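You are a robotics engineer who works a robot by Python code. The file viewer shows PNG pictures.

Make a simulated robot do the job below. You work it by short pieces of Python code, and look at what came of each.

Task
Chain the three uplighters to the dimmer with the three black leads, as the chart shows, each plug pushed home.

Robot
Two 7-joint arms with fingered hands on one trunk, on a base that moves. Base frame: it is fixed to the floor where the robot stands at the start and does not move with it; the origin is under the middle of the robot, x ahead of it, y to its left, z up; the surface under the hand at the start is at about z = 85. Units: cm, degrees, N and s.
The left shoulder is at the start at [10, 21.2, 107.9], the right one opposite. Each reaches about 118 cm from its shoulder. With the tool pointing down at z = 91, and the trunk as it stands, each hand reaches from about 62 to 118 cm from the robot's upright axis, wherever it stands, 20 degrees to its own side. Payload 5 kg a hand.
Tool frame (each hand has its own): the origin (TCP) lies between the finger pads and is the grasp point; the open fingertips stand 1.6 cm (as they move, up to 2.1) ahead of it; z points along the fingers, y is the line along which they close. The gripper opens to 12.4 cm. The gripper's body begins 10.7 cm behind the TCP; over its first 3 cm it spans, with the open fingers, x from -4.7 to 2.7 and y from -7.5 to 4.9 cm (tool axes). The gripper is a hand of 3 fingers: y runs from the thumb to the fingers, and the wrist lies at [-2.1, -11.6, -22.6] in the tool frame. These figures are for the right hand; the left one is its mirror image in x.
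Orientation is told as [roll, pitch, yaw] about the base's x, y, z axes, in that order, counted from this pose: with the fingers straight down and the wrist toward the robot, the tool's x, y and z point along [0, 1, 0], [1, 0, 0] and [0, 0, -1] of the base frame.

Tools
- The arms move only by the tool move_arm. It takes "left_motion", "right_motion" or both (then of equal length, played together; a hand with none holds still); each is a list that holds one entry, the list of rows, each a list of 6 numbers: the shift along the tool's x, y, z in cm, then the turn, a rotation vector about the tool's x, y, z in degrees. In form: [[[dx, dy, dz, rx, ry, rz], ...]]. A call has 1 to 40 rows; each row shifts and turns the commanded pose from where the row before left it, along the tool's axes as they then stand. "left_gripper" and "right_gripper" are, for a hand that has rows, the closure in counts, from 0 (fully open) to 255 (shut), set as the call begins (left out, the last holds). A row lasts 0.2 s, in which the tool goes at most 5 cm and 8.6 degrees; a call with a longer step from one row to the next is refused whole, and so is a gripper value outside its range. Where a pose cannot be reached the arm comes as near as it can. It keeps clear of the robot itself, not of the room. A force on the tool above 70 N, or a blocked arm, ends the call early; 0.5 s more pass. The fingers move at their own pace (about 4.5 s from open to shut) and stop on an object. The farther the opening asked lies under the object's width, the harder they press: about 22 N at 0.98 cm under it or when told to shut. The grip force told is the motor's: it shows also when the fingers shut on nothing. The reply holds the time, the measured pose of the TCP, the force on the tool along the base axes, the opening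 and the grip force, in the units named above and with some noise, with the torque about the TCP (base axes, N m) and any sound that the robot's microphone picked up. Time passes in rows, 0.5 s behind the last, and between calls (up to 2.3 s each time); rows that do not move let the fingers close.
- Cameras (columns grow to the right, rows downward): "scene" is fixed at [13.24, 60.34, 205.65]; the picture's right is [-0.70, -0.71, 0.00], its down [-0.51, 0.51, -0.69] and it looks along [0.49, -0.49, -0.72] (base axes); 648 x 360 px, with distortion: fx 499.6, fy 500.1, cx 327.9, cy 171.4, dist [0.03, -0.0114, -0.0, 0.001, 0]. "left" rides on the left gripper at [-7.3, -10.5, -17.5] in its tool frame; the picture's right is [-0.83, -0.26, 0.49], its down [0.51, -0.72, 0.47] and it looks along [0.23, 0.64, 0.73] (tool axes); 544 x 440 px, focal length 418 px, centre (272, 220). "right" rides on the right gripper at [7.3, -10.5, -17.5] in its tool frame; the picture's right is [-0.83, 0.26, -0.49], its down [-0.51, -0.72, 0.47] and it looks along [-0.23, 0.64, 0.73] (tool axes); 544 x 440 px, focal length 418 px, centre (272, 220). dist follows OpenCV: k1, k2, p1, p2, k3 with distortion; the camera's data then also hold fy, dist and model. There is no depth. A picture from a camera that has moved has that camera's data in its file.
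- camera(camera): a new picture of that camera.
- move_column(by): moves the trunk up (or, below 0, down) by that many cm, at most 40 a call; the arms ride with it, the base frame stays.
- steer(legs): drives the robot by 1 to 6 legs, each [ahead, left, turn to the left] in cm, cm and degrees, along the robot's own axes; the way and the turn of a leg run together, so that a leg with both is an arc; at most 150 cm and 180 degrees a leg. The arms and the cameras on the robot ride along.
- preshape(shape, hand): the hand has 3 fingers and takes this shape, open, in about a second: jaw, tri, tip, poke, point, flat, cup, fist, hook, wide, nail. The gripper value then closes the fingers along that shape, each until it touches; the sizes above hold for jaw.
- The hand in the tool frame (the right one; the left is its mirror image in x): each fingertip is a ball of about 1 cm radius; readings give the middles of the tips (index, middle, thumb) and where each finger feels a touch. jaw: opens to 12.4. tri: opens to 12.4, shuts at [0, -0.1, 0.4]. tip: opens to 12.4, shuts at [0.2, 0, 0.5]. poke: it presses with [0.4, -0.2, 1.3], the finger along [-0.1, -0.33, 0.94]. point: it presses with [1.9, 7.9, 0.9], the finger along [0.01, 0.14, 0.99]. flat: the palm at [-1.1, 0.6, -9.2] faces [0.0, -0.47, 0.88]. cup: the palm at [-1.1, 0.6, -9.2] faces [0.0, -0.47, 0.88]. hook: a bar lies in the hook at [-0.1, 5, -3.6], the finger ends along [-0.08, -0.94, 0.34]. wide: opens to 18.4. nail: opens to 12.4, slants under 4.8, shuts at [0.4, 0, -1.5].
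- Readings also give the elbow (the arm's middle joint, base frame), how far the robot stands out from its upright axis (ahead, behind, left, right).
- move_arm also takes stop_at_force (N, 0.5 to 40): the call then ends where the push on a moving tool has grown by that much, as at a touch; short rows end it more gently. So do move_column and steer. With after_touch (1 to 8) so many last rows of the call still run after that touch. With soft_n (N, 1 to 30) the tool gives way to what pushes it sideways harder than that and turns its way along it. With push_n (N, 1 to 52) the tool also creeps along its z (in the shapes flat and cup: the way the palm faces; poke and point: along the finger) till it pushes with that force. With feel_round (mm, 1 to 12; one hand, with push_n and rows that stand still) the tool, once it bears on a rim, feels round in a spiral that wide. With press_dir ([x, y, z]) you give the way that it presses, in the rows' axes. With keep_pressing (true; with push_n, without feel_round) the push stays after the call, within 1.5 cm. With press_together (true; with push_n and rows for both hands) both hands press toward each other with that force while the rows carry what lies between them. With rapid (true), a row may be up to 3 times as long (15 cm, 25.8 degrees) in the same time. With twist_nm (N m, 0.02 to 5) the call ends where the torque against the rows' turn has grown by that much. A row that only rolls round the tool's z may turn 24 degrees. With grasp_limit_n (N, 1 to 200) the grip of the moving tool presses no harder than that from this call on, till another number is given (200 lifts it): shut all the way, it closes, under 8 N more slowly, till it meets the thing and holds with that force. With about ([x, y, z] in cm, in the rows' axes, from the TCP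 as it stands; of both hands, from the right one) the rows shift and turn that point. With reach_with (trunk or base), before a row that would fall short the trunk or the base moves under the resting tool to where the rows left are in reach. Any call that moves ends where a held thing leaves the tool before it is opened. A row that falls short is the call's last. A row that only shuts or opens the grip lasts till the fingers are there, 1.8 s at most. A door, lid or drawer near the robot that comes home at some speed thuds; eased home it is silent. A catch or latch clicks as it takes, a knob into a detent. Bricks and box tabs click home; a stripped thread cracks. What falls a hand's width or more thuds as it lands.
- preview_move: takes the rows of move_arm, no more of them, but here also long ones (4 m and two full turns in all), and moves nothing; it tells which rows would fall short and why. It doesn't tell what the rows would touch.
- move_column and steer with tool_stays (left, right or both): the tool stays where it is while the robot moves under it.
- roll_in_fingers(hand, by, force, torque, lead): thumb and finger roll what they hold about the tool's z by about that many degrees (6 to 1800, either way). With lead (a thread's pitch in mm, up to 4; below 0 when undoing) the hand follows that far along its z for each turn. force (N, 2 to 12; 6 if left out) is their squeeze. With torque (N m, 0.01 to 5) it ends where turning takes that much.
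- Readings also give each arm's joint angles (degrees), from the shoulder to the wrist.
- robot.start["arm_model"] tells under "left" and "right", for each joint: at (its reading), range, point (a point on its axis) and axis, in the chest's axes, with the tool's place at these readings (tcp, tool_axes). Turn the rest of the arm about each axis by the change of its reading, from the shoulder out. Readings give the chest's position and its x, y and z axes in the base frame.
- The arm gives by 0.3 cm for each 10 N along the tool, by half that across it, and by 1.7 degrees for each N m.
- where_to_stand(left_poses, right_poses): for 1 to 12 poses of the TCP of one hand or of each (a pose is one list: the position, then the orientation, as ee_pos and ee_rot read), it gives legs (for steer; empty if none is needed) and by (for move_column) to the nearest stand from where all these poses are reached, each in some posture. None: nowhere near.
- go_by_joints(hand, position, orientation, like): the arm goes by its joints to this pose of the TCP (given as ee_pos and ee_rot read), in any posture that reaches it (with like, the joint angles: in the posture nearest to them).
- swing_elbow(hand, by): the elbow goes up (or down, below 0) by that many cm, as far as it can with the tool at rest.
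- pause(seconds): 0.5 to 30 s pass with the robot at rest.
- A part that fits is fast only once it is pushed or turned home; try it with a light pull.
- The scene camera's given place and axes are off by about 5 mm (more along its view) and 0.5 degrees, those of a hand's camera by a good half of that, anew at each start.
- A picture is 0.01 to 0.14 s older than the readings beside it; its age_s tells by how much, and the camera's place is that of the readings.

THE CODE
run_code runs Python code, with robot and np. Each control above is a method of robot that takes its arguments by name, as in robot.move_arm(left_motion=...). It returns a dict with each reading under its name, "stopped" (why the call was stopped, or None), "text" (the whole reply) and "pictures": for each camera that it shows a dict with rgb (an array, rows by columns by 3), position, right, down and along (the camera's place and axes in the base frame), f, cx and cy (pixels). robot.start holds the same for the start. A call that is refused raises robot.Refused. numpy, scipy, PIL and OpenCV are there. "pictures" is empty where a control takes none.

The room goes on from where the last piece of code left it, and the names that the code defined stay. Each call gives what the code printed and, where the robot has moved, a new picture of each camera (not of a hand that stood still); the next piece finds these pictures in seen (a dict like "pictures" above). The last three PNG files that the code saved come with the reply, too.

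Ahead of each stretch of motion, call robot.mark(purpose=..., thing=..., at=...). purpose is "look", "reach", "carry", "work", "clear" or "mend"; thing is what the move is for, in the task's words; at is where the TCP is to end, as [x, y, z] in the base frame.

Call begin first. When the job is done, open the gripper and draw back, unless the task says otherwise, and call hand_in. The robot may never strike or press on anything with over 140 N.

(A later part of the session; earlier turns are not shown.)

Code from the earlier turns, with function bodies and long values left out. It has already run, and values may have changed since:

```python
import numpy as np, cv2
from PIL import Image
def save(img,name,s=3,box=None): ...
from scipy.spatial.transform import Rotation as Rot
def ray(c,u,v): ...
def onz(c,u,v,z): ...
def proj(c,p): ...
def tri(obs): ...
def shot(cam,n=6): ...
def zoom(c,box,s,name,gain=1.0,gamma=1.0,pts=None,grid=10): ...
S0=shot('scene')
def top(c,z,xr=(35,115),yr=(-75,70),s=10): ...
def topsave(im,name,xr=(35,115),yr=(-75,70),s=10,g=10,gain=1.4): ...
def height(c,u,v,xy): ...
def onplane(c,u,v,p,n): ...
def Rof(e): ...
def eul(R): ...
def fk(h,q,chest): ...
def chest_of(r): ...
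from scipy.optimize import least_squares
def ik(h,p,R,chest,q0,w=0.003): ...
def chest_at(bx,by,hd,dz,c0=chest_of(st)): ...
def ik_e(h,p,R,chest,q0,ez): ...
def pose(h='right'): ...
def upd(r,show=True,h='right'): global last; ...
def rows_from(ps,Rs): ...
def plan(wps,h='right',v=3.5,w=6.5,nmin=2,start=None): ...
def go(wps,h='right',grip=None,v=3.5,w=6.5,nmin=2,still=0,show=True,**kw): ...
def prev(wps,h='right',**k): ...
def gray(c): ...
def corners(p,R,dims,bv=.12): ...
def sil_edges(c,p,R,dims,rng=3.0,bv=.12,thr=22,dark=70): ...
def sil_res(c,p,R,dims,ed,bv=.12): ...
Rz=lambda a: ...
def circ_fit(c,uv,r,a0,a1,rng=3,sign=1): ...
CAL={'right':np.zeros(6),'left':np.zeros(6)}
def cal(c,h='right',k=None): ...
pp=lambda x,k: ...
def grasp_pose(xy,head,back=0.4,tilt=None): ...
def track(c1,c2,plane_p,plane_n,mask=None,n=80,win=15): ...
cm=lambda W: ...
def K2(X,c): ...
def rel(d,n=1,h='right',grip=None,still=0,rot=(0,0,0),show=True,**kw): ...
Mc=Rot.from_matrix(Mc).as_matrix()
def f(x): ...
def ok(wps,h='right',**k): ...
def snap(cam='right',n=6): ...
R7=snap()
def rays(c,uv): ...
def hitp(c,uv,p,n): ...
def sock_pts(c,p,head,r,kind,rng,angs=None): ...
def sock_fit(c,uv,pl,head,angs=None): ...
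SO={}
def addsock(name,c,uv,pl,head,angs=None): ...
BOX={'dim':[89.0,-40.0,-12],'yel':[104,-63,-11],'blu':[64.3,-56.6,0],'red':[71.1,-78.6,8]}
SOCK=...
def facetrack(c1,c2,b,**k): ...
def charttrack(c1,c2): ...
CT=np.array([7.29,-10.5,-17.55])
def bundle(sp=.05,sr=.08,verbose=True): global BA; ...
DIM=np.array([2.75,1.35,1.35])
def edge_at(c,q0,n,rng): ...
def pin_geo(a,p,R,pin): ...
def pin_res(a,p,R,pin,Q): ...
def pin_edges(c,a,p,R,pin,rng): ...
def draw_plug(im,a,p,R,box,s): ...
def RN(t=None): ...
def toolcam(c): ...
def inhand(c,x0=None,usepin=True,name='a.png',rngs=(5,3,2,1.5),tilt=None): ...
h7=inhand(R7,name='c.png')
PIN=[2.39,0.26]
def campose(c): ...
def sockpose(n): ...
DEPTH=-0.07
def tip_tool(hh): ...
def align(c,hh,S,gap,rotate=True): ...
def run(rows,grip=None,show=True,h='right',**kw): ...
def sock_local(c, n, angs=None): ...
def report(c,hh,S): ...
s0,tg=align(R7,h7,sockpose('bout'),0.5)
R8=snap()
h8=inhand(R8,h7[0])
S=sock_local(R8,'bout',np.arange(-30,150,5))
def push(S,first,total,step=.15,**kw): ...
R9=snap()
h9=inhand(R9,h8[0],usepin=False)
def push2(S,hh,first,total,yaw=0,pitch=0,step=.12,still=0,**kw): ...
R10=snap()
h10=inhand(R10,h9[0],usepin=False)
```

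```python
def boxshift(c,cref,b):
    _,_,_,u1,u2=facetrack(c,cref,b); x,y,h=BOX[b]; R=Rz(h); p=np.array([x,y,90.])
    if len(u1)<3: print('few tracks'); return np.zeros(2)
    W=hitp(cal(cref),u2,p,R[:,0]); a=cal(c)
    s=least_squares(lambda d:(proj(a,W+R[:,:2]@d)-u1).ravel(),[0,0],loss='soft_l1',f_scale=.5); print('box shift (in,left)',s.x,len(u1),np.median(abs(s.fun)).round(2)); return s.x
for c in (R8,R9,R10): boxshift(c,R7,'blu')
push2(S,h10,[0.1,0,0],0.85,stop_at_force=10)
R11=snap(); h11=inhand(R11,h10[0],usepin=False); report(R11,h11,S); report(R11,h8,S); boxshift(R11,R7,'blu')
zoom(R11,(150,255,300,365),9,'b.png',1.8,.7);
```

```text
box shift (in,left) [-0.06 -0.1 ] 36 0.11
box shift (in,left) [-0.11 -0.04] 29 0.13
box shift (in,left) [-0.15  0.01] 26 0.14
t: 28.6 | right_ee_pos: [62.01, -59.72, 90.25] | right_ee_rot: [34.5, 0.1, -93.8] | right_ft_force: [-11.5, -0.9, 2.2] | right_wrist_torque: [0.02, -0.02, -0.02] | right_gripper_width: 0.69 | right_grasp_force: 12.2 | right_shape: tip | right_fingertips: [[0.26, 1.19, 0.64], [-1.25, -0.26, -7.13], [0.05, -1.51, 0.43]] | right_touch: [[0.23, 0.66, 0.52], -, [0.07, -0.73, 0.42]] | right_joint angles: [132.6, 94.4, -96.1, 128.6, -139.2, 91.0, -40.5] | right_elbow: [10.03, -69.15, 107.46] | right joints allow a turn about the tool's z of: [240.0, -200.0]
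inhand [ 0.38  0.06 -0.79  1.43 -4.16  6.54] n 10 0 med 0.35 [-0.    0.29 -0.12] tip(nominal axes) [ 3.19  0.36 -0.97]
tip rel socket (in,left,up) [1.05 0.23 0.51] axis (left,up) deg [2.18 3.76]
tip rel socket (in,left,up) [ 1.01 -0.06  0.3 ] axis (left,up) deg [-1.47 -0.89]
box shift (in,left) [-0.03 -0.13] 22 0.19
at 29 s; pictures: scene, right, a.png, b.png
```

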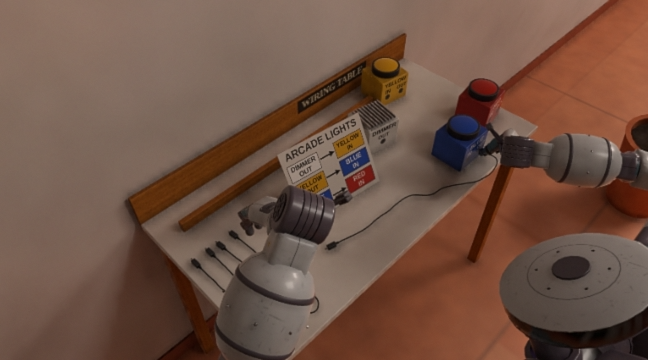

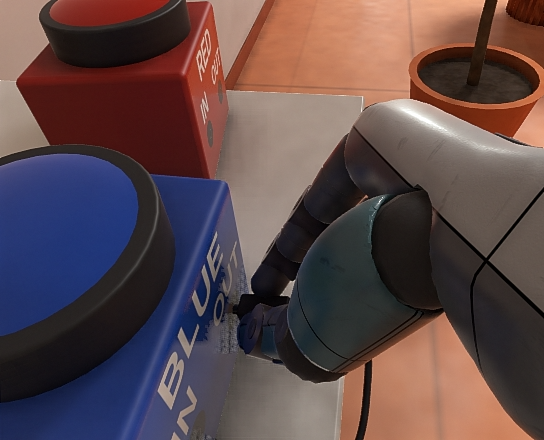

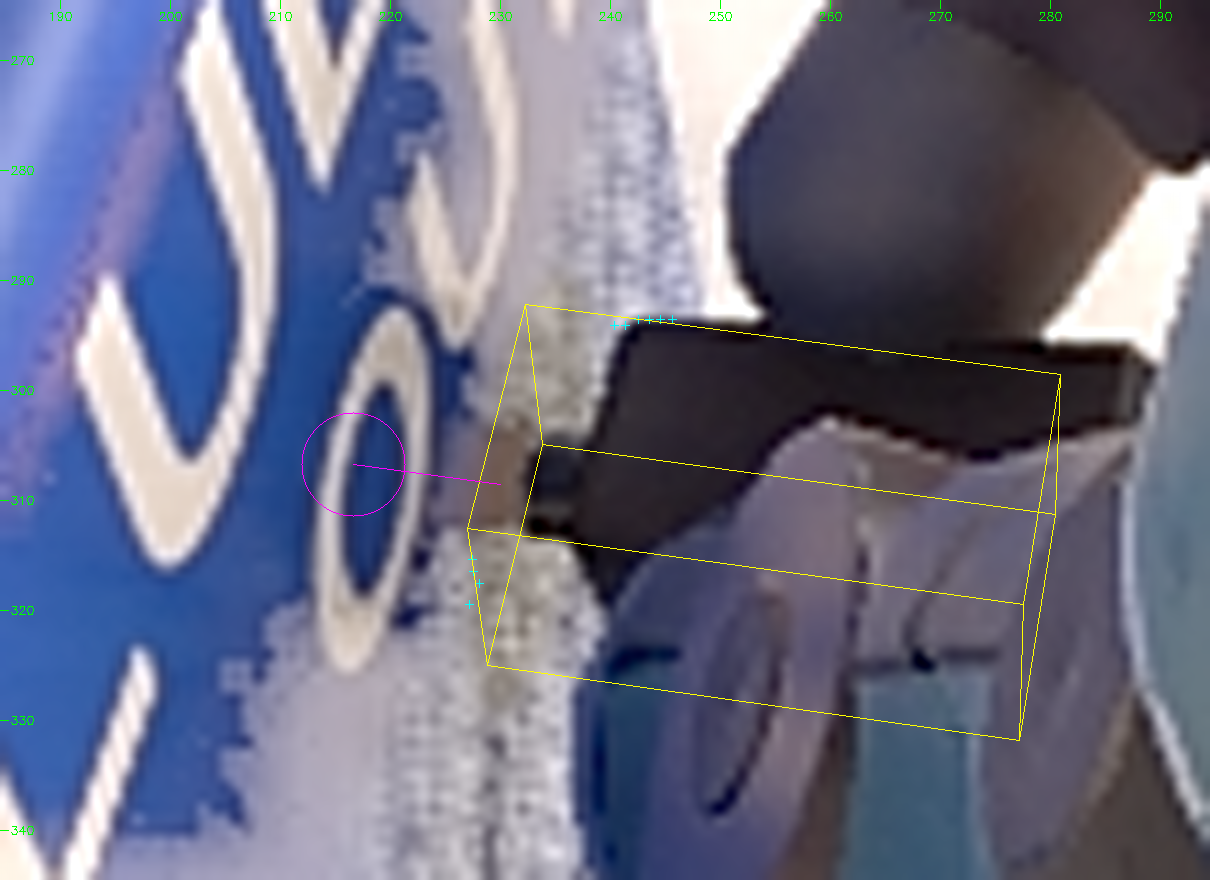

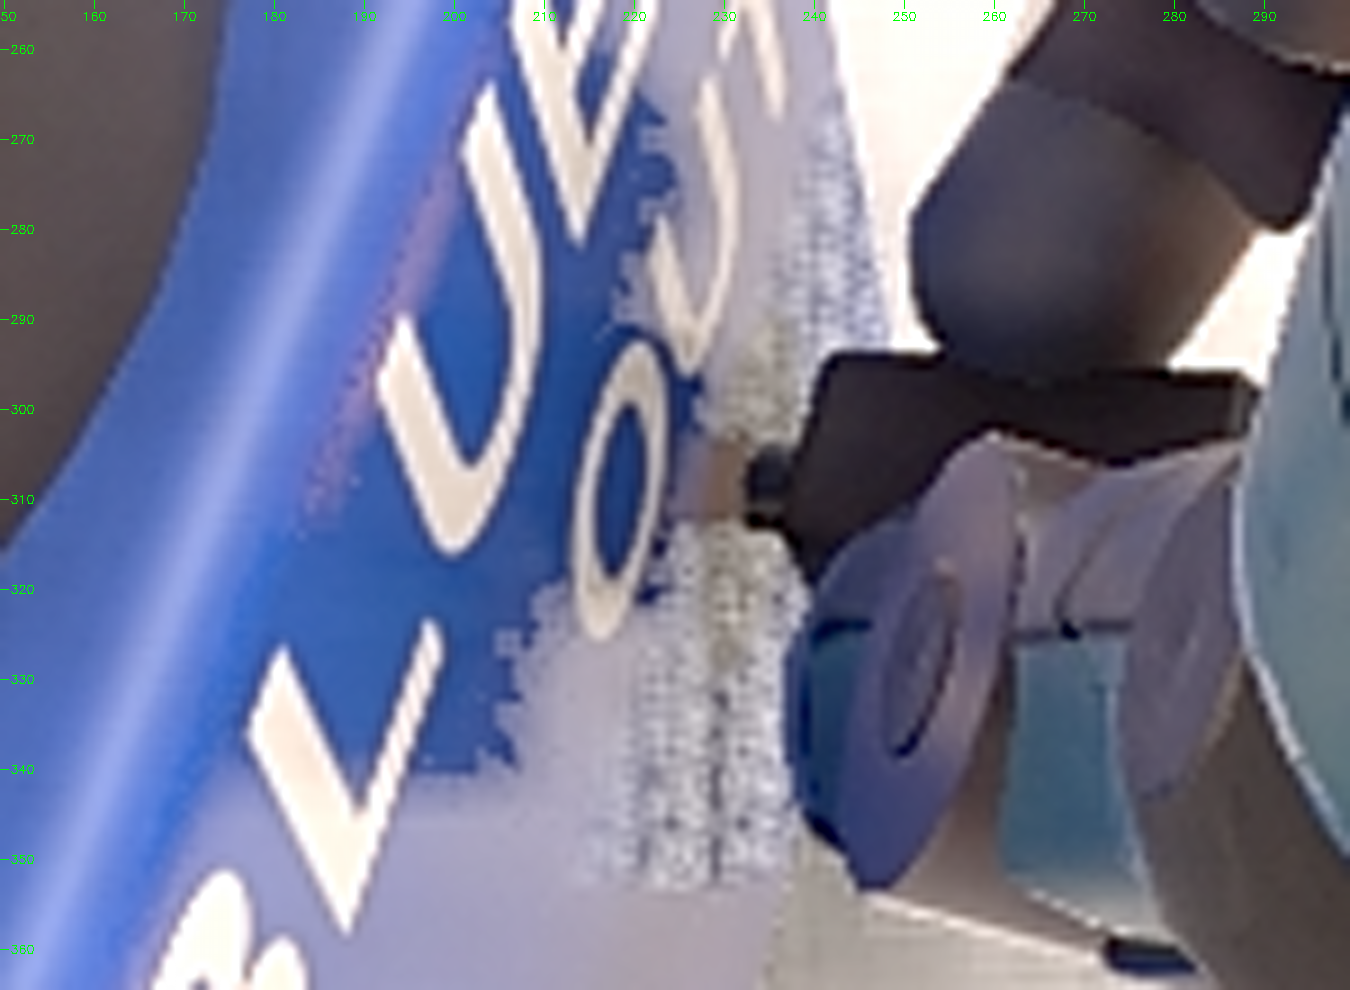

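```python
rel([0.0,0,-0.25],2,still=2)
R12=snap(); h12=inhand(R12,[-.12,0,-.8,0,2,5],usepin=False); report(R12,h12,S); boxshift(R12,R7,'blu')
zoom(R12,(200,275,300,345),13,'b.png',2.2,.6);
```

```text
t: 29.5 | right_ee_pos: [62.15, -59.85, 89.95] | right_ee_rot: [34.6, 0.1, -93.9] | right_ft_force: [-11.2, -0.3, 4.3] | right_mean force: [-11.16, -0.35, 4.4] | right_wrist_torque: [0.01, 0.02, 0.03] | right_gripper_width: 0.69 | right_grasp_force: 12.4 | right_shape: tip | right_fingertips: [[0.34, 1.26, 0.44], [-1.25, -0.26, -7.13], [0.05, -1.51, 0.43]] | right_touch: [[0.13, 0.69, 0.53], -, [0.08, -0.69, 0.4]] | right_joint angles: [132.4, 94.4, -96.2, 128.6, -139.4, 90.8, -40.3] | right_elbow: [10.03, -69.15, 107.46] | right joints allow a turn about the tool's z of: [240.0, -200.0]
inhand [-0.14 -0.09 -0.86 -4.87  7.16  2.32] n 23 0 med 0.27 [ 0.23 -1.51  0.43] tip(nominal axes) [ 2.65 -0.   -1.39]
tip rel socket (in,left,up) [ 0.69 -0.01 -0.15] axis (left,up) deg [-1.97 -7.39]
box shift (in,left) [ 0.1  -0.03] 20 0.11
at 30 s; pictures: scene, a.png, b.png
```

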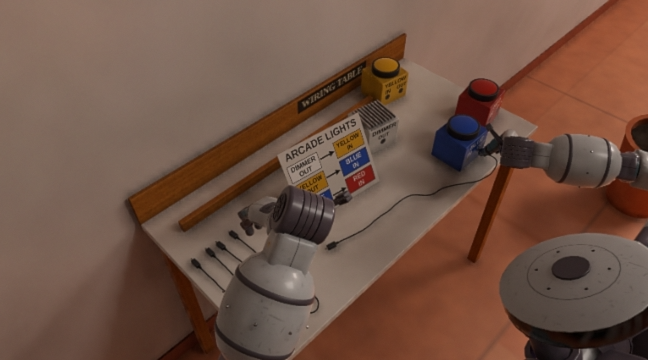

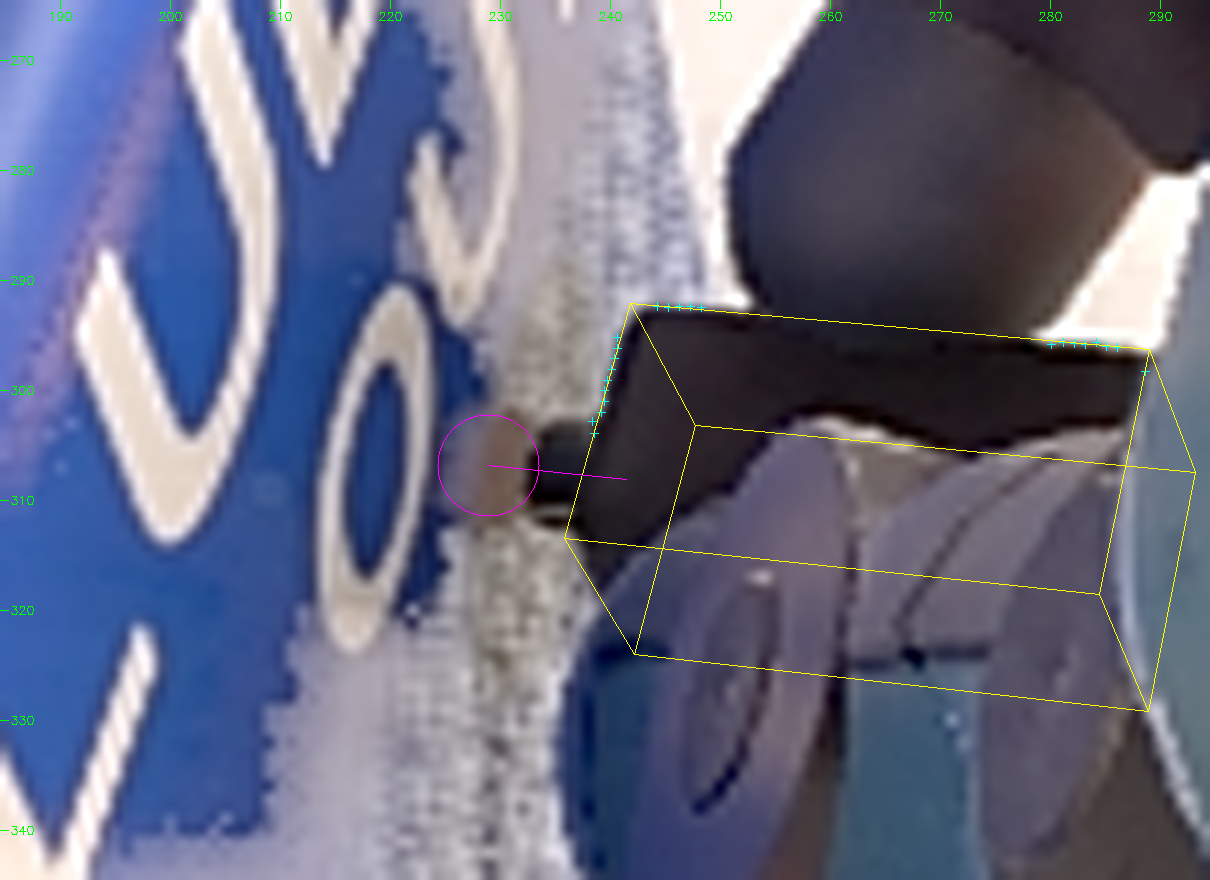

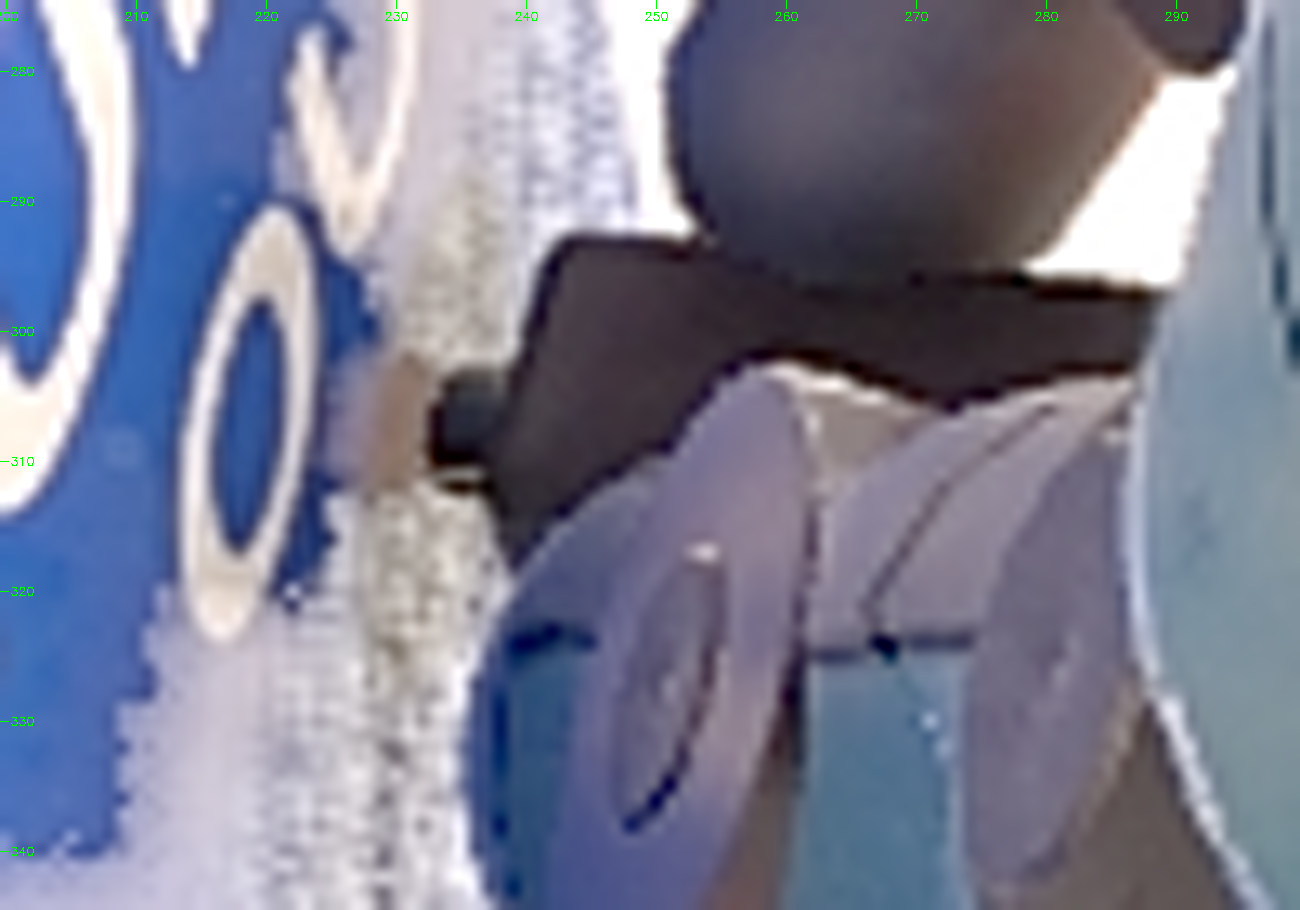

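```python
p,R=pose(); ps=[p]*4+[p+S[1]@np.array([.1*i,0,-.015*i]) for i in range(1,6)]
run(rows_from(ps,[R]*len(ps))+[[0.]*6]*2,grip=255,grasp_limit_n=17)
R13=snap(); h13=inhand(R13,h12[0],usepin=False); report(R13,h13,S); boxshift(R13,R7,'blu')
zoom(R13,(200,275,300,345),13,'b.png',2.2,.6);
```

```text
t: 31.6 | right_ee_pos: [62.43, -59.75, 89.92] | right_ee_rot: [34.6, 0.1, -94.0] | right_ft_force: [-13.4, -1.3, 3.3] | right_mean force: [-12.44, -0.45, 2.63] | right_wrist_torque: [0.01, 0.0, 0.0] | right_gripper_width: 0.86 | right_grasp_force: 16.9 | right_shape: tip | right_fingertips: [[0.34, 1.26, 0.44], [-1.25, -0.26, -7.13], [0.06, -1.52, 0.29]] | right_touch: [[0.17, 0.63, 0.55], -, [0.2, -0.68, 0.38]] | right_joint angles: [132.2, 93.9, -96.2, 128.1, -139.4, 90.8, -40.2] | right_elbow: [10.42, -68.97, 107.56] | right joints allow a turn about the tool's z of: [240.0, -200.0] | heard: snap
inhand [ 0.03 -0.02 -0.79 -1.51 -1.88  7.46] n 28 0 med 0.39 [-0.    0.64  0.24] tip(nominal axes) [ 2.78  0.29 -0.89]
tip rel socket (in,left,up) [1.08 0.28 0.19] axis (left,up) deg [3.03 1.54]
box shift (in,left) [-0.06 -0.02] 20 0.12
at 32 s; pictures: scene, right, a.png, b.png
```

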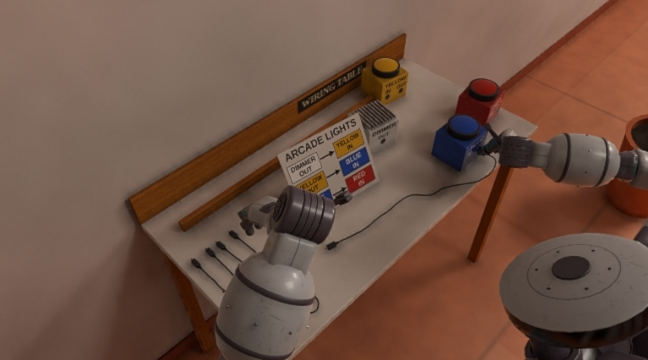

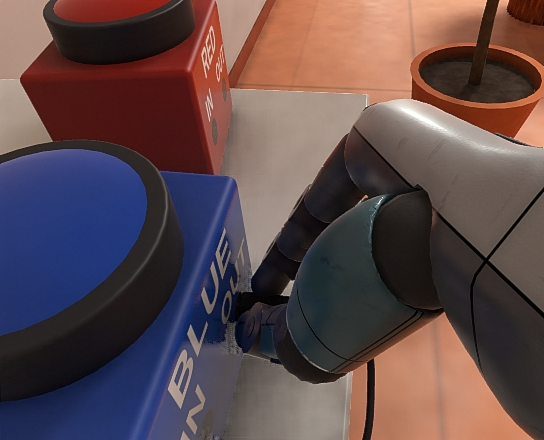

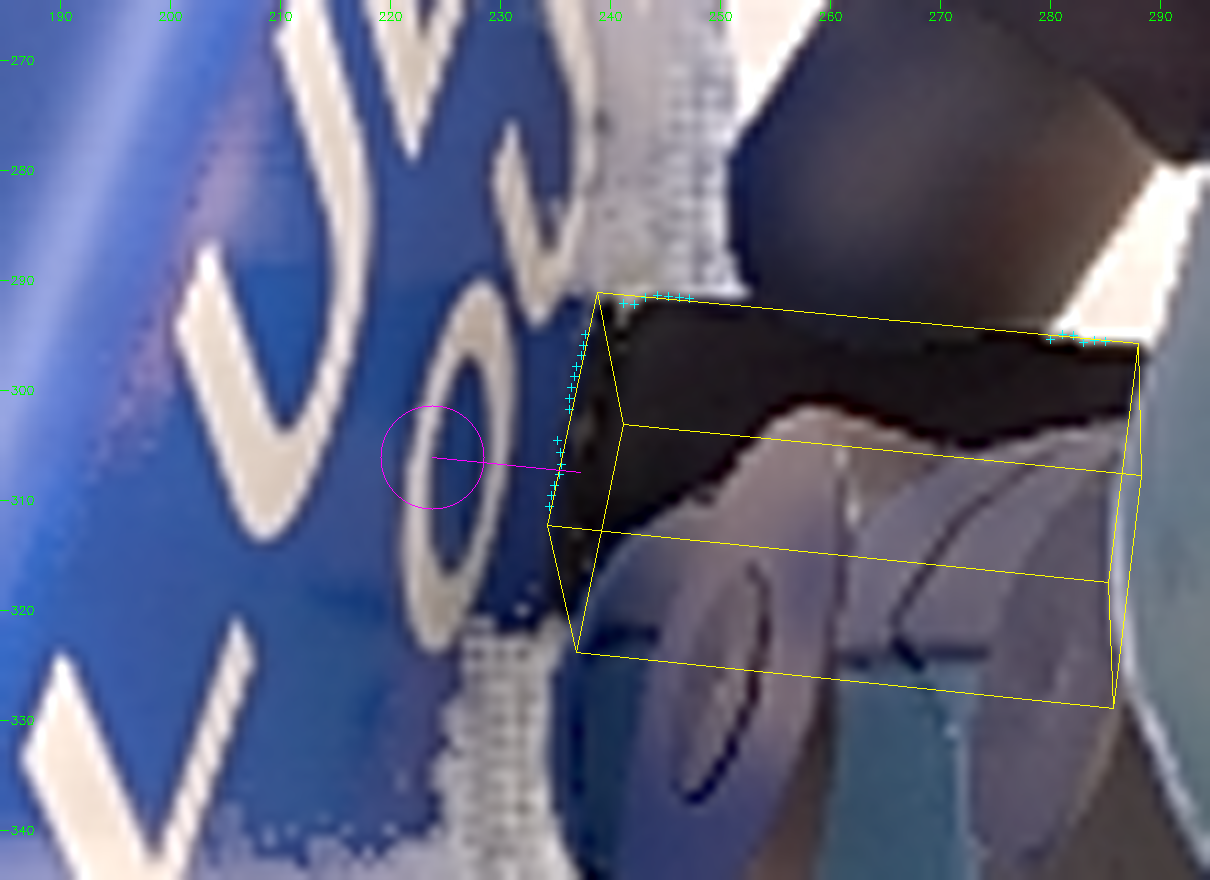

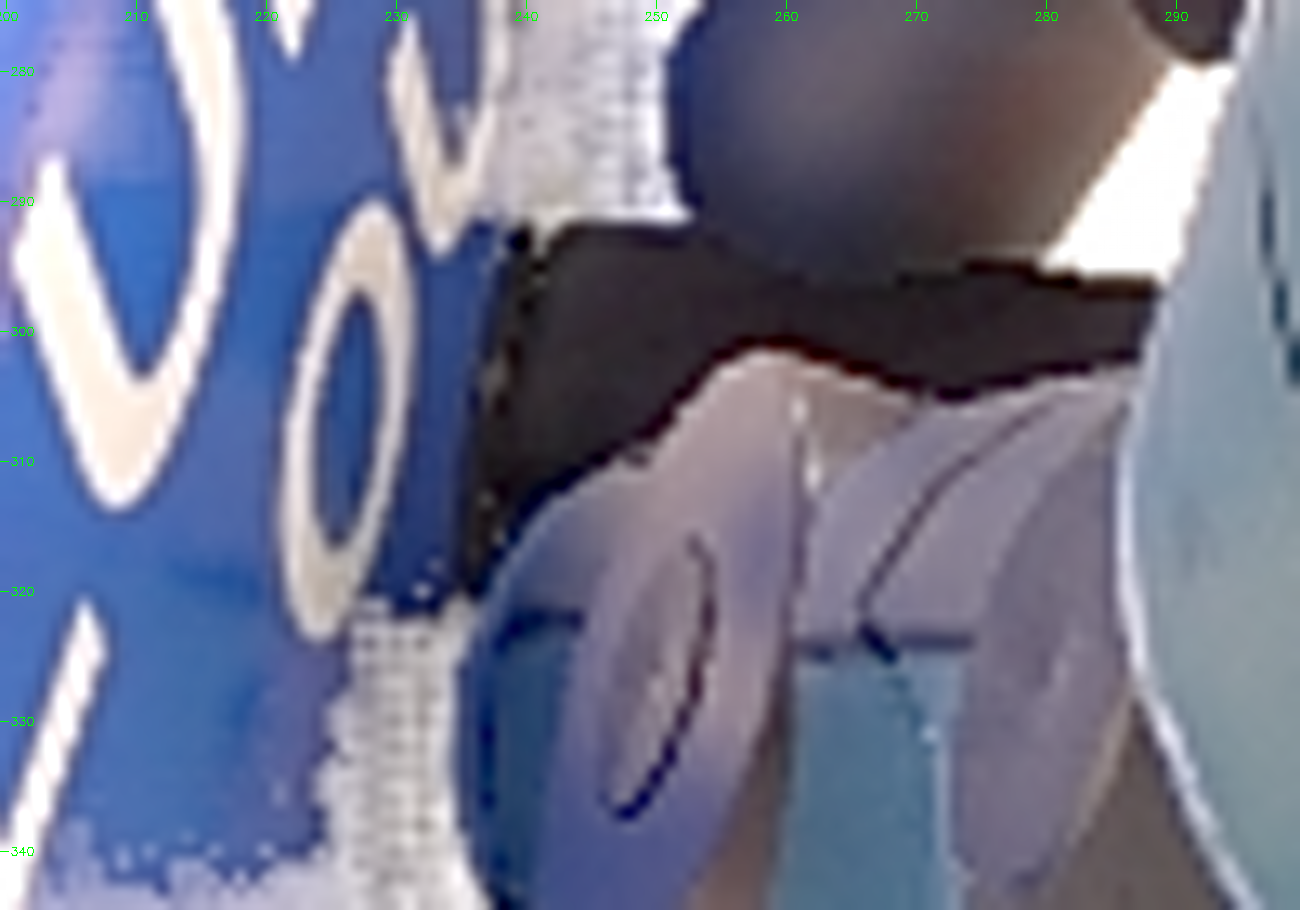

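```python
rel([-0.38,0,0.2],3,still=2)
R14=snap(); boxshift(R14,R7,'blu')
zoom(R14,(200,275,300,345),13,'b.png',2.2,.6);
L6=snap('left');S6=snap('scene')
zoom(L6,(440,220,544,340),9,'a.png',1.6,.8);
print(onz(S6,330,246.3,85.8))
```

```text
t: 32.7 | right_ee_pos: [62.38, -59.75, 89.92] | right_ee_rot: [34.6, 0.1, -93.9] | right_ft_force: [-6.4, -1.2, -0.9] | right_mean force: [-6.61, -1.3, -0.08] | right_wrist_torque: [-0.03, -0.01, 0.02] | right_gripper_width: 0.87 | right_grasp_force: 17.2 | right_shape: tip | right_fingertips: [[0.34, 1.26, 0.44], [-1.25, -0.26, -7.13], [0.18, -1.46, 0.28]] | right_touch: [[0.31, 0.69, 0.44], -, [0.22, -0.69, 0.42]] | right_joint angles: [132.1, 94.1, -96.0, 128.3, -139.4, 90.8, -40.3] | right_elbow: [10.16, -69.0, 107.27] | right joints allow a turn about the tool's z of: [240.0, -200.0]
box shift (in,left) [-0.06 -0.02] 21 0.14
[73.08  0.26 85.8 ]
at 33 s; pictures: scene, b.png, a.png
```

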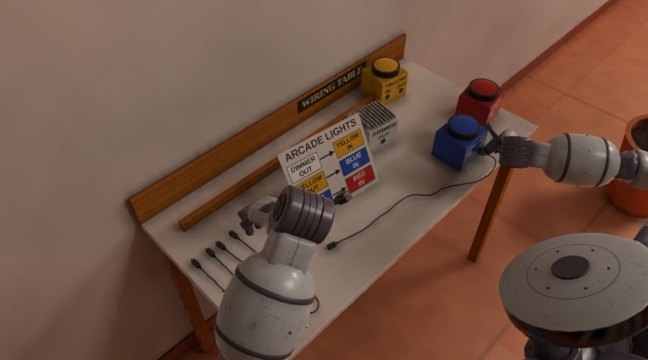

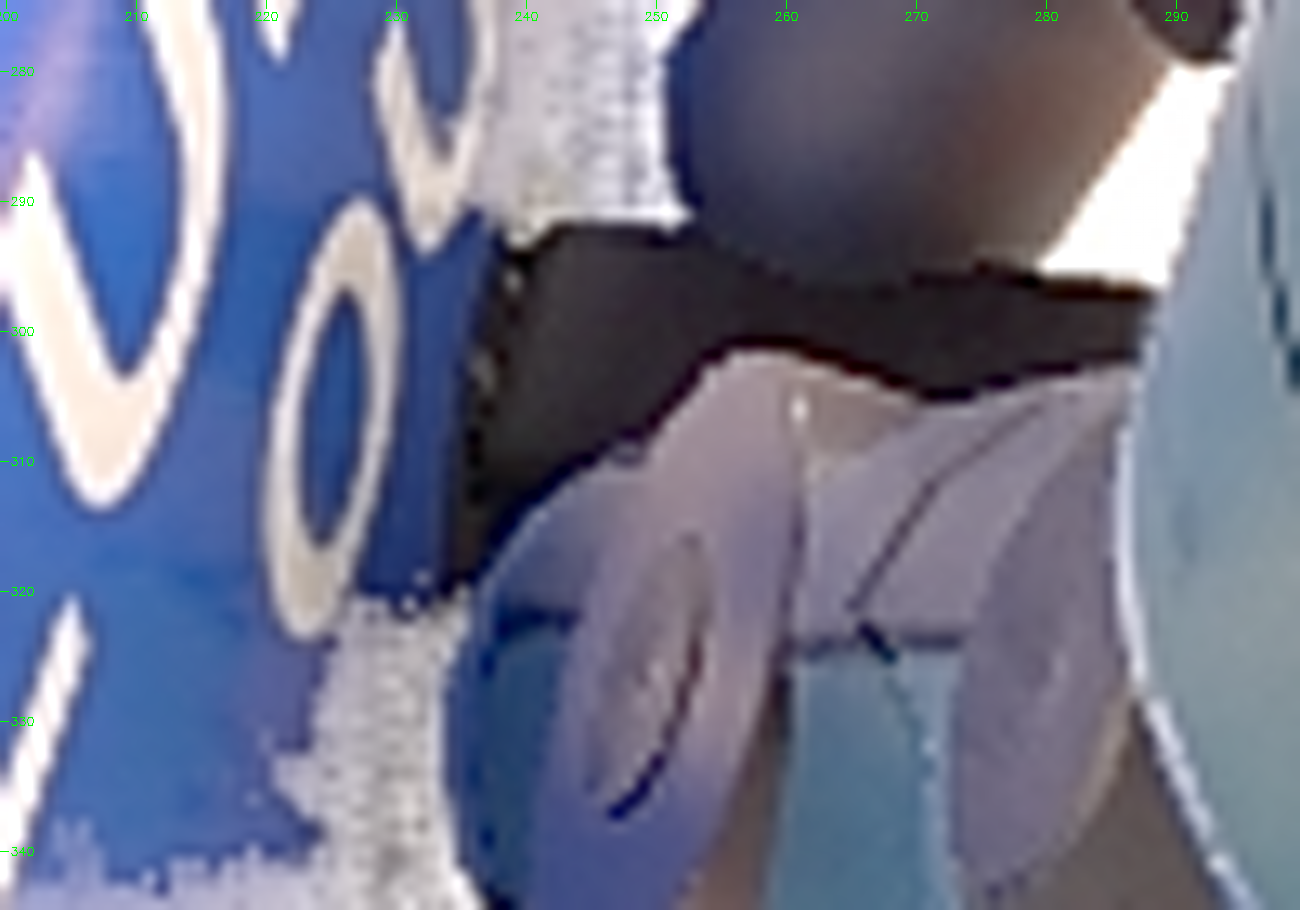

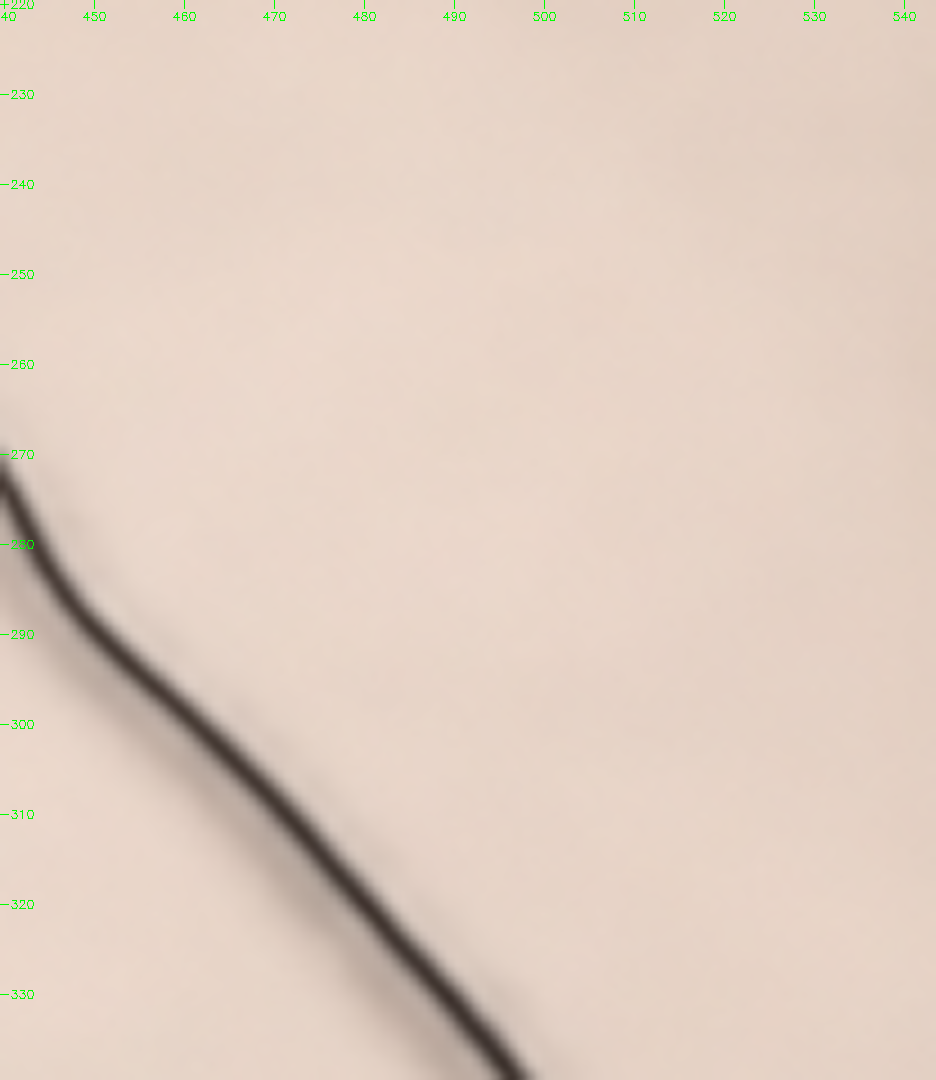

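```python
rel([-0.55,-0.05,0.12],3,still=2)
R14=snap(); boxshift(R14,R7,'blu')
zoom(R14,(200,275,300,345),13,'b.png',2.2,.6);
zoom(S6,(310,160,510,270),8,'a.png',1.6,.8);
```

```text
t: 33.8 | right_ee_pos: [62.25, -59.75, 89.96] | right_ee_rot: [34.6, 0.1, -93.7] | right_ft_force: [4.4, -0.3, -3.0] | right_mean force: [4.31, -0.39, -3.69] | right_wrist_torque: [-0.03, 0.02, 0.04] | right_gripper_width: 0.58 | right_grasp_force: 16.6 | right_shape: tip | right_fingertips: [[0.34, 1.26, 0.44], [-1.25, -0.26, -7.13], [0.33, -1.58, 0.5]] | right_touch: [[0.27, 0.63, 0.44], -, [0.28, -0.85, 0.36]] | right_joint angles: [132.0, 94.6, -95.8, 128.8, -139.4, 90.6, -40.4] | right_elbow: [9.67, -69.06, 107.47] | right joints allow a turn about the tool's z of: [240.0, -200.0]
box shift (in,left) [0.   0.03] 22 0.14
at 34 s; pictures: scene, b.png, a.png
```

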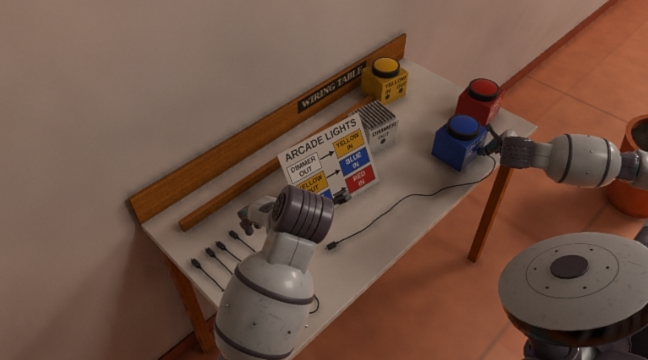

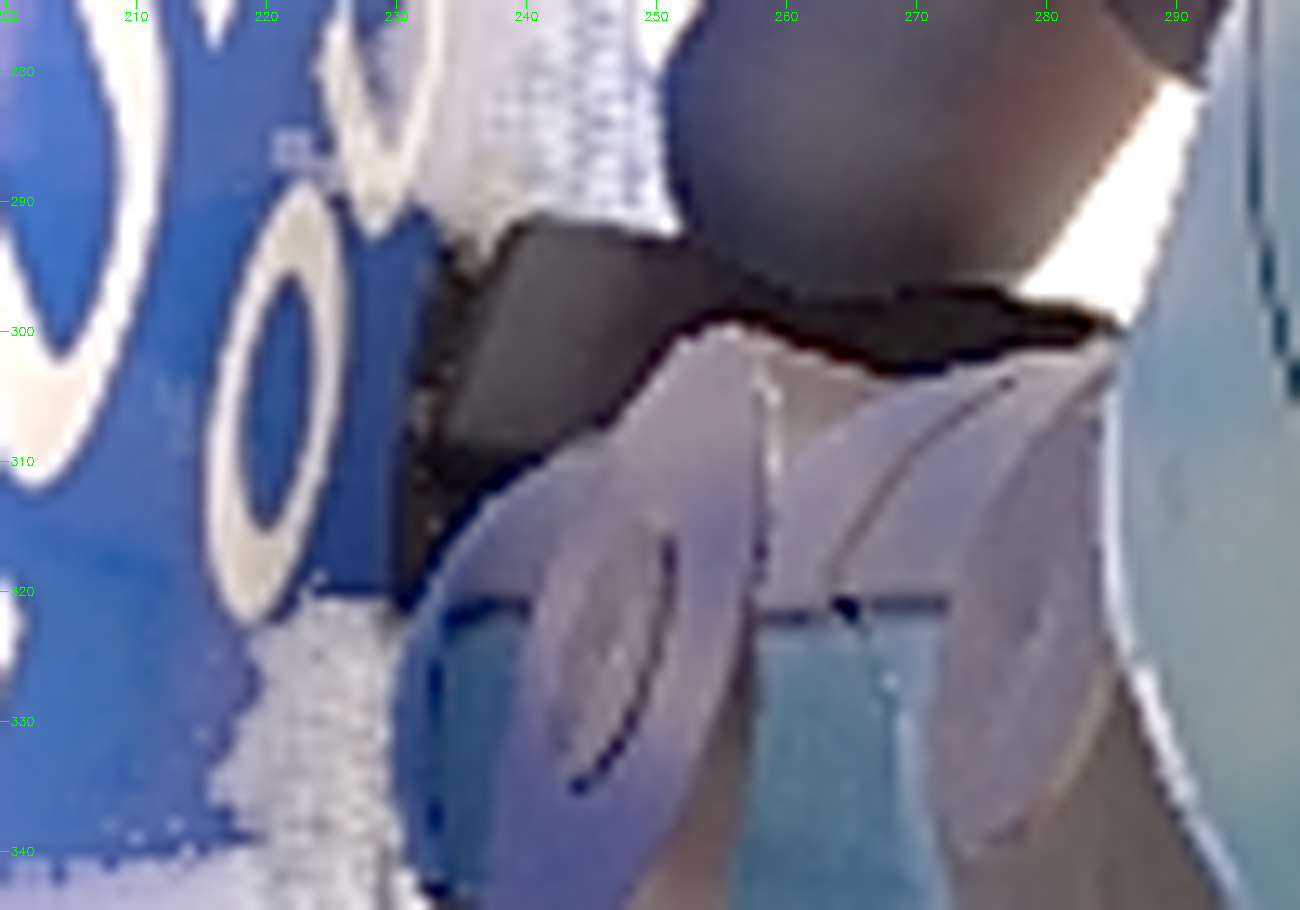

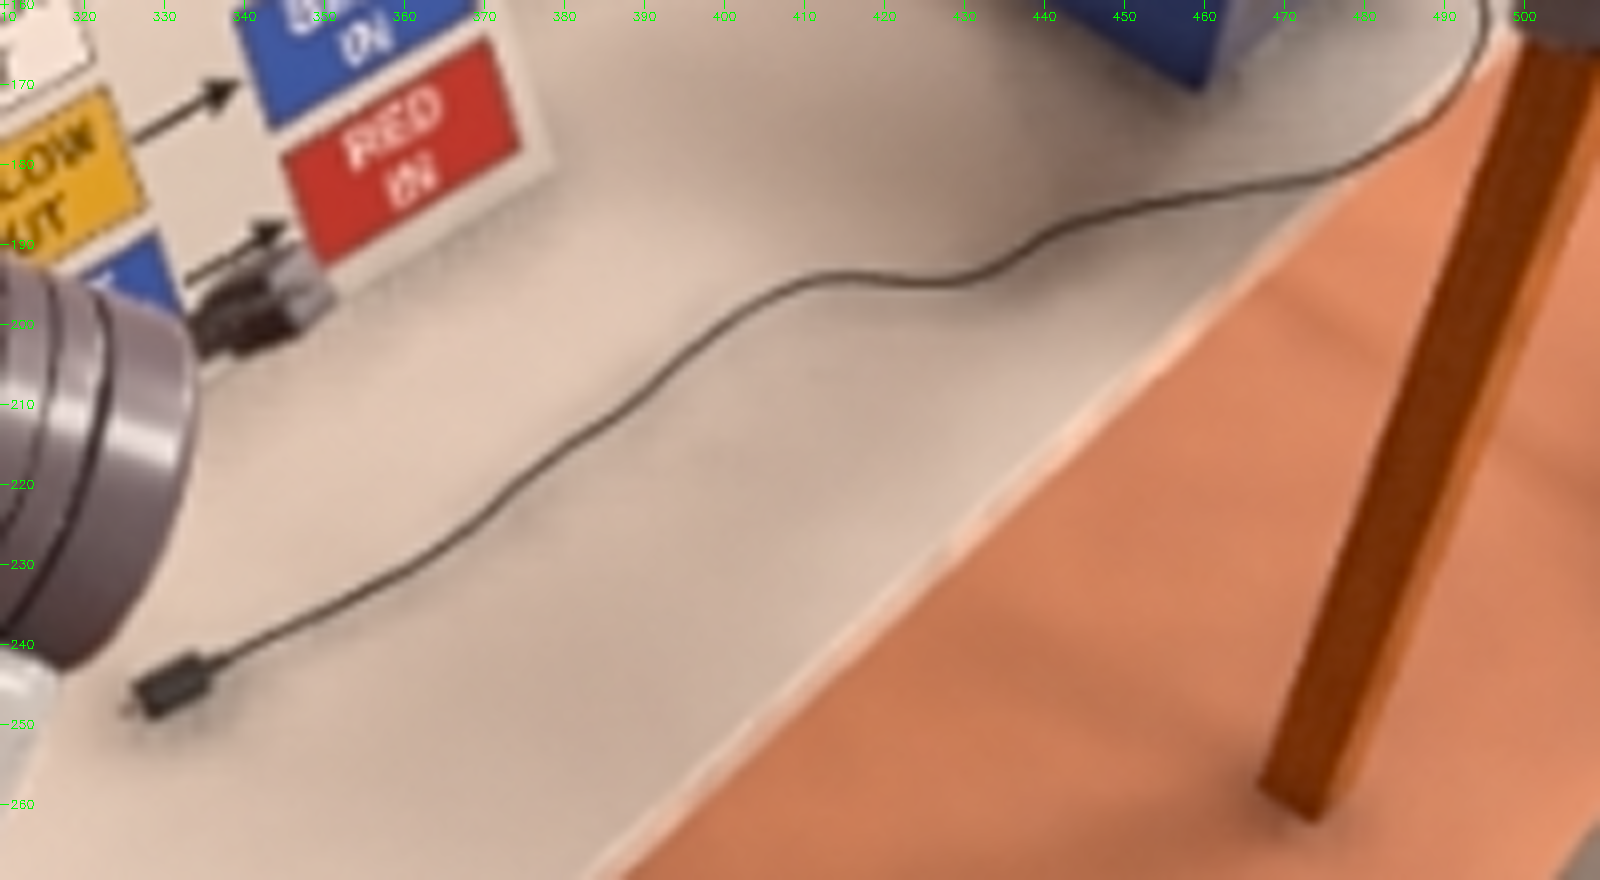

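```python
TZ=85.19; PZ=TZ+.68
kn=[(np.r_[BA['plugs'][i,:2],PZ],uv) for i,uv in enumerate([(195.2,262.9),(209.5,252),(220.3,245.7),(233.3,234.3)])]+[(sockpose('dim')[0],(382.4,140.6)),(sockpose('yin')[0],(387,96.3)),(sockpose('yout')[0],(400.2,90)),(np.array([64.3,-50.4,TZ]),(459.5,170.7))]
s=least_squares(lambda k:np.r_[np.concatenate([proj(cal(S0,k=k),p)-uv for p,uv in kn])/.4,k/np.array([.5,.5,1,.5,.5,.5])],np.zeros(6)); CAL['scene']=s.x; print(s.x,s.fun)
sc=cal(S6,'scene'); pc=onz(sc,330.8,245.3,PZ); d=onz(sc,325,248.2,PZ)-onz(sc,338,242,PZ); hd=np.degrees(np.arctan2(d[1],d[0])); print(pc,hd)
g,e=grasp_pose(pc[:2],hd,back=.55)
p,R=pose()
wp=[(p+[-1.5,0,4],None),([60.5,-53,98],[35,0,-80]),([65,-32,99],[35,0,-45]),([*g,91],e)]
if ok(wp):
    robot.mark(purpose='clear',thing='plug in blue OUT',at=list(wp[0][0]))
    run([[0.]*6]*2,grip=188,show=False)
    robot.mark(purpose='reach',thing='other plug of the first black lead',at=[*g,86.7])
    go(wp)
    R15=snap(); zoom(R15,(200,240,330,380),8,'a.png',1.8,.7);
```

```text
[ 0.19  0.26  1.06 -0.28 -0.25 -0.06] [ 0.42  0.37  0.56  0.16  0.23 -0.91 -0.69  0.05 -0.12 -0.02 -0.72 -0.21 -0.23 -0.48  0.43  1.13  0.38  0.51  1.06 -0.56 -0.5  -0.12]
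[72.73  0.89 85.87] 75.31360395684808
21 every row is in reach
t: 41.2 | right_ee_pos: [72.24, 0.16, 91.17] | right_ee_rot: [34.8, 0.2, -14.7] | right_ft_force: [-0.2, -0.4, 0.2] | right_wrist_torque: [-0.01, -0.02, 0.0] | right_gripper_width: 3.33 | right_grasp_force: 0.0 | right_shape: tip | right_fingertips: [[0.23, 2.63, 0.51], [-1.23, -0.51, -5.78], [-0.01, -2.79, 0.31]] | right_joint angles: [130.0, 46.9, -92.5, 125.8, -132.2, 64.3, -63.5] | right_elbow: [45.16, -53.89, 109.58] | right joints allow a turn about the tool's z of: [310.0, -160.0]
at 41 s; pictures: scene, right, a.png
```

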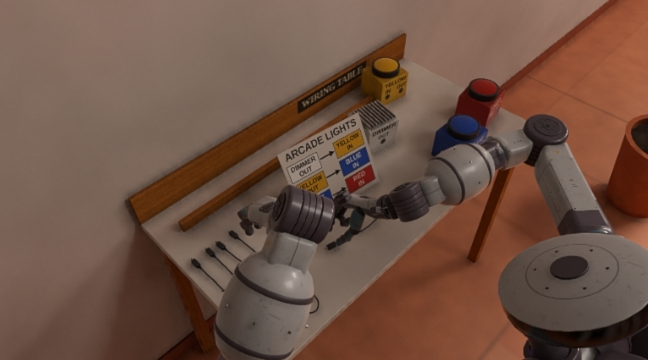

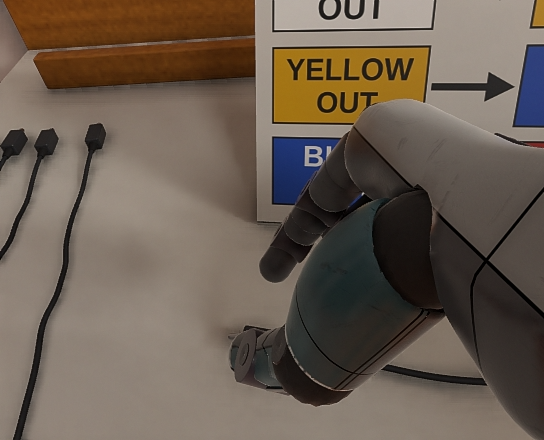

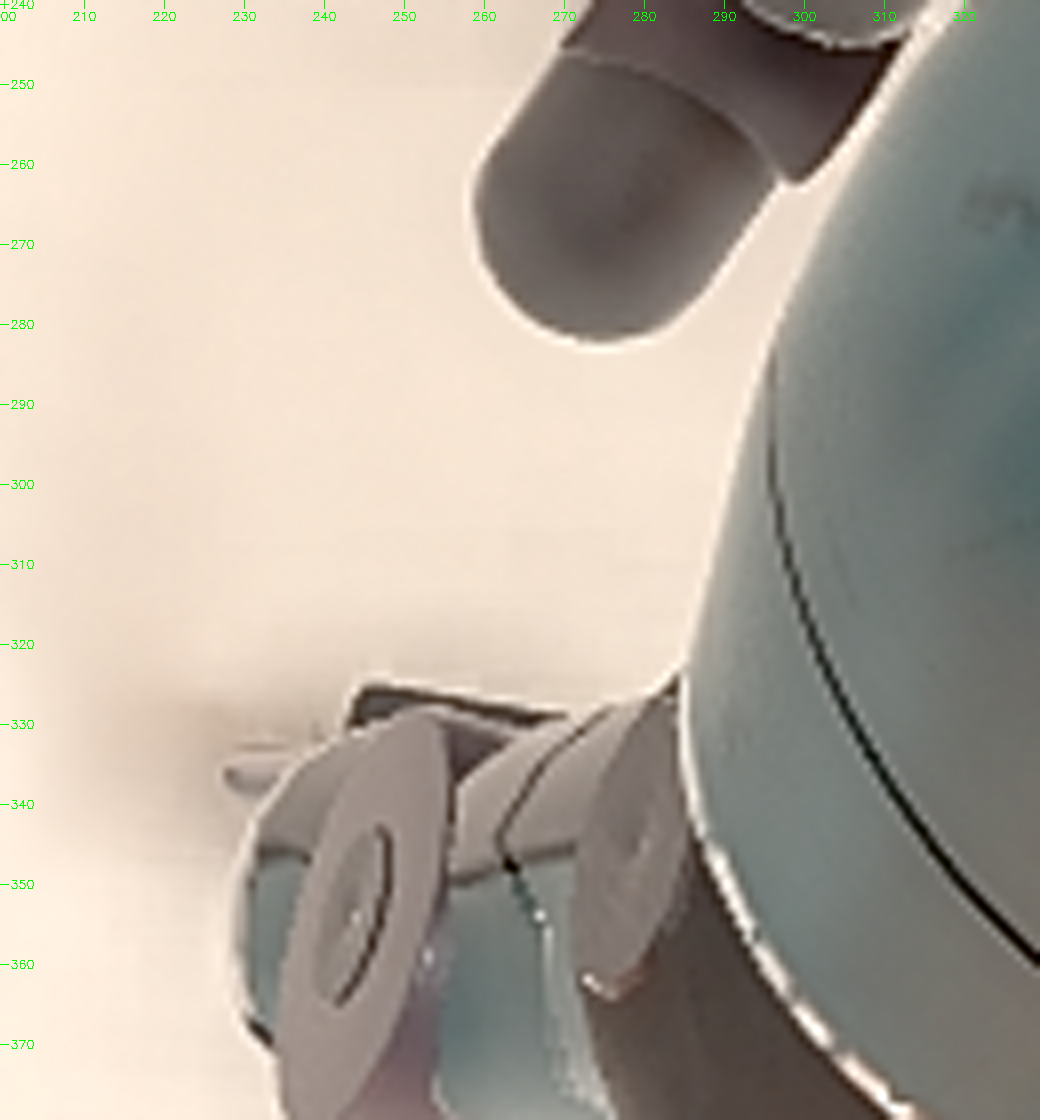

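```python
def ontable(c,x0,name='a.png',rngs=(6,4,2,1.5),box=None):
    a=cal(c); at=toolcam(c); th=proj(at,c['tips'][2]); ix=proj(at,c['tips'][0]); x=np.array(x0,float)
    PR=lambda x:(np.r_[x[:2],PZ],Rz(x[2]))
    free=lambda q:np.linalg.norm(q-th)>28 and np.linalg.norm(q-ix)>19 and not(q[0]>th[0]-14 and th[1]+30>q[1]>th[1]-28) and q[0]<284
    for rng in rngs:
        p,R=PR(x); ed=[e for e in sil_edges(a,p,R,DIM,rng=rng,thr=12,dark=80) if free(e[2])]; Q=np.array([q for q in pin_edges(c,a,p,R,PIN,rng) if free(q)])
        s=least_squares(lambda x:np.r_[sil_res(a,*PR(x),DIM,ed)/.5,pin_res(a,*PR(x),PIN,Q)/1.2,(x-x0)/[1,1,10]],x,loss='soft_l1'); x=s.x
    print('on table',x,len(ed),np.median(abs(s.fun)).round(2)); p,R=PR(x); u=proj(a,p).astype(int)
    box=np.array([u[0]-60,u[1]-40,u[0]+50,u[1]+40]); im=zoom(c,box,10,name,1.8,.7,pts=[e[2] for e in ed]+list(Q)); draw_plug(im,a,p,R,box,10); Image.fromarray(im).save(name)
    return x
a=cal(R15); print(onz(a,244.5,324.7,TZ+1.33),onz(a,268,328.8,TZ+1.33),onz(a,227.3,335.7,PZ))
x=ontable(R15,[72.6,.9,76],name='b.png')
def descend(c,x,back=.55,z=86.95,grip=192):
    g,e=grasp_pose(x[:2],x[2],back); s0=campose(c)
    rows=plan([([*g,z+1.6],e),([*g,z],e)],start=s0,v=1.3)[0]
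    return run(rows,grip=grip)
if np.linalg.norm(x[:2]-pc[:2])<.7:
    descend(R15,x); R16=snap(); x=ontable(R16,x); print(campose(R16)[0],grasp_pose(x[:2],x[2],.55))
```

```text
[73.55  1.82 86.52] [73.23  0.33 86.52] [73.16  2.98 85.87]
on table [72.42  1.   76.74] 0 0.11
t: 42.6 | right_ee_pos: [72.29, 0.3, 86.91] | right_ee_rot: [35.5, -0.3, -13.3] | right_ft_force: [-0.1, 0.0, 0.8] | right_wrist_torque: [-0.02, -0.02, -0.02] | right_gripper_width: 3.05 | right_grasp_force: 0.0 | right_shape: tip | right_fingertips: [[0.16, 2.37, 0.5], [-1.32, -0.53, -5.65], [-0.08, -2.46, 0.29]] | right_joint angles: [125.8, 47.2, -94.5, 125.4, -138.5, 60.7, -62.4] | right_elbow: [45.01, -53.97, 107.11] | right joints allow a turn about the tool's z of: [290.0, -160.0]
on table [72.66  0.65 77.96] 64 0.12
[72.3   0.17 86.99] (array([72.55, -0.16]), [35, 0, np.float64(-12.042786688165478)])
at 43 s; pictures: scene, right, b.png, a.png
```

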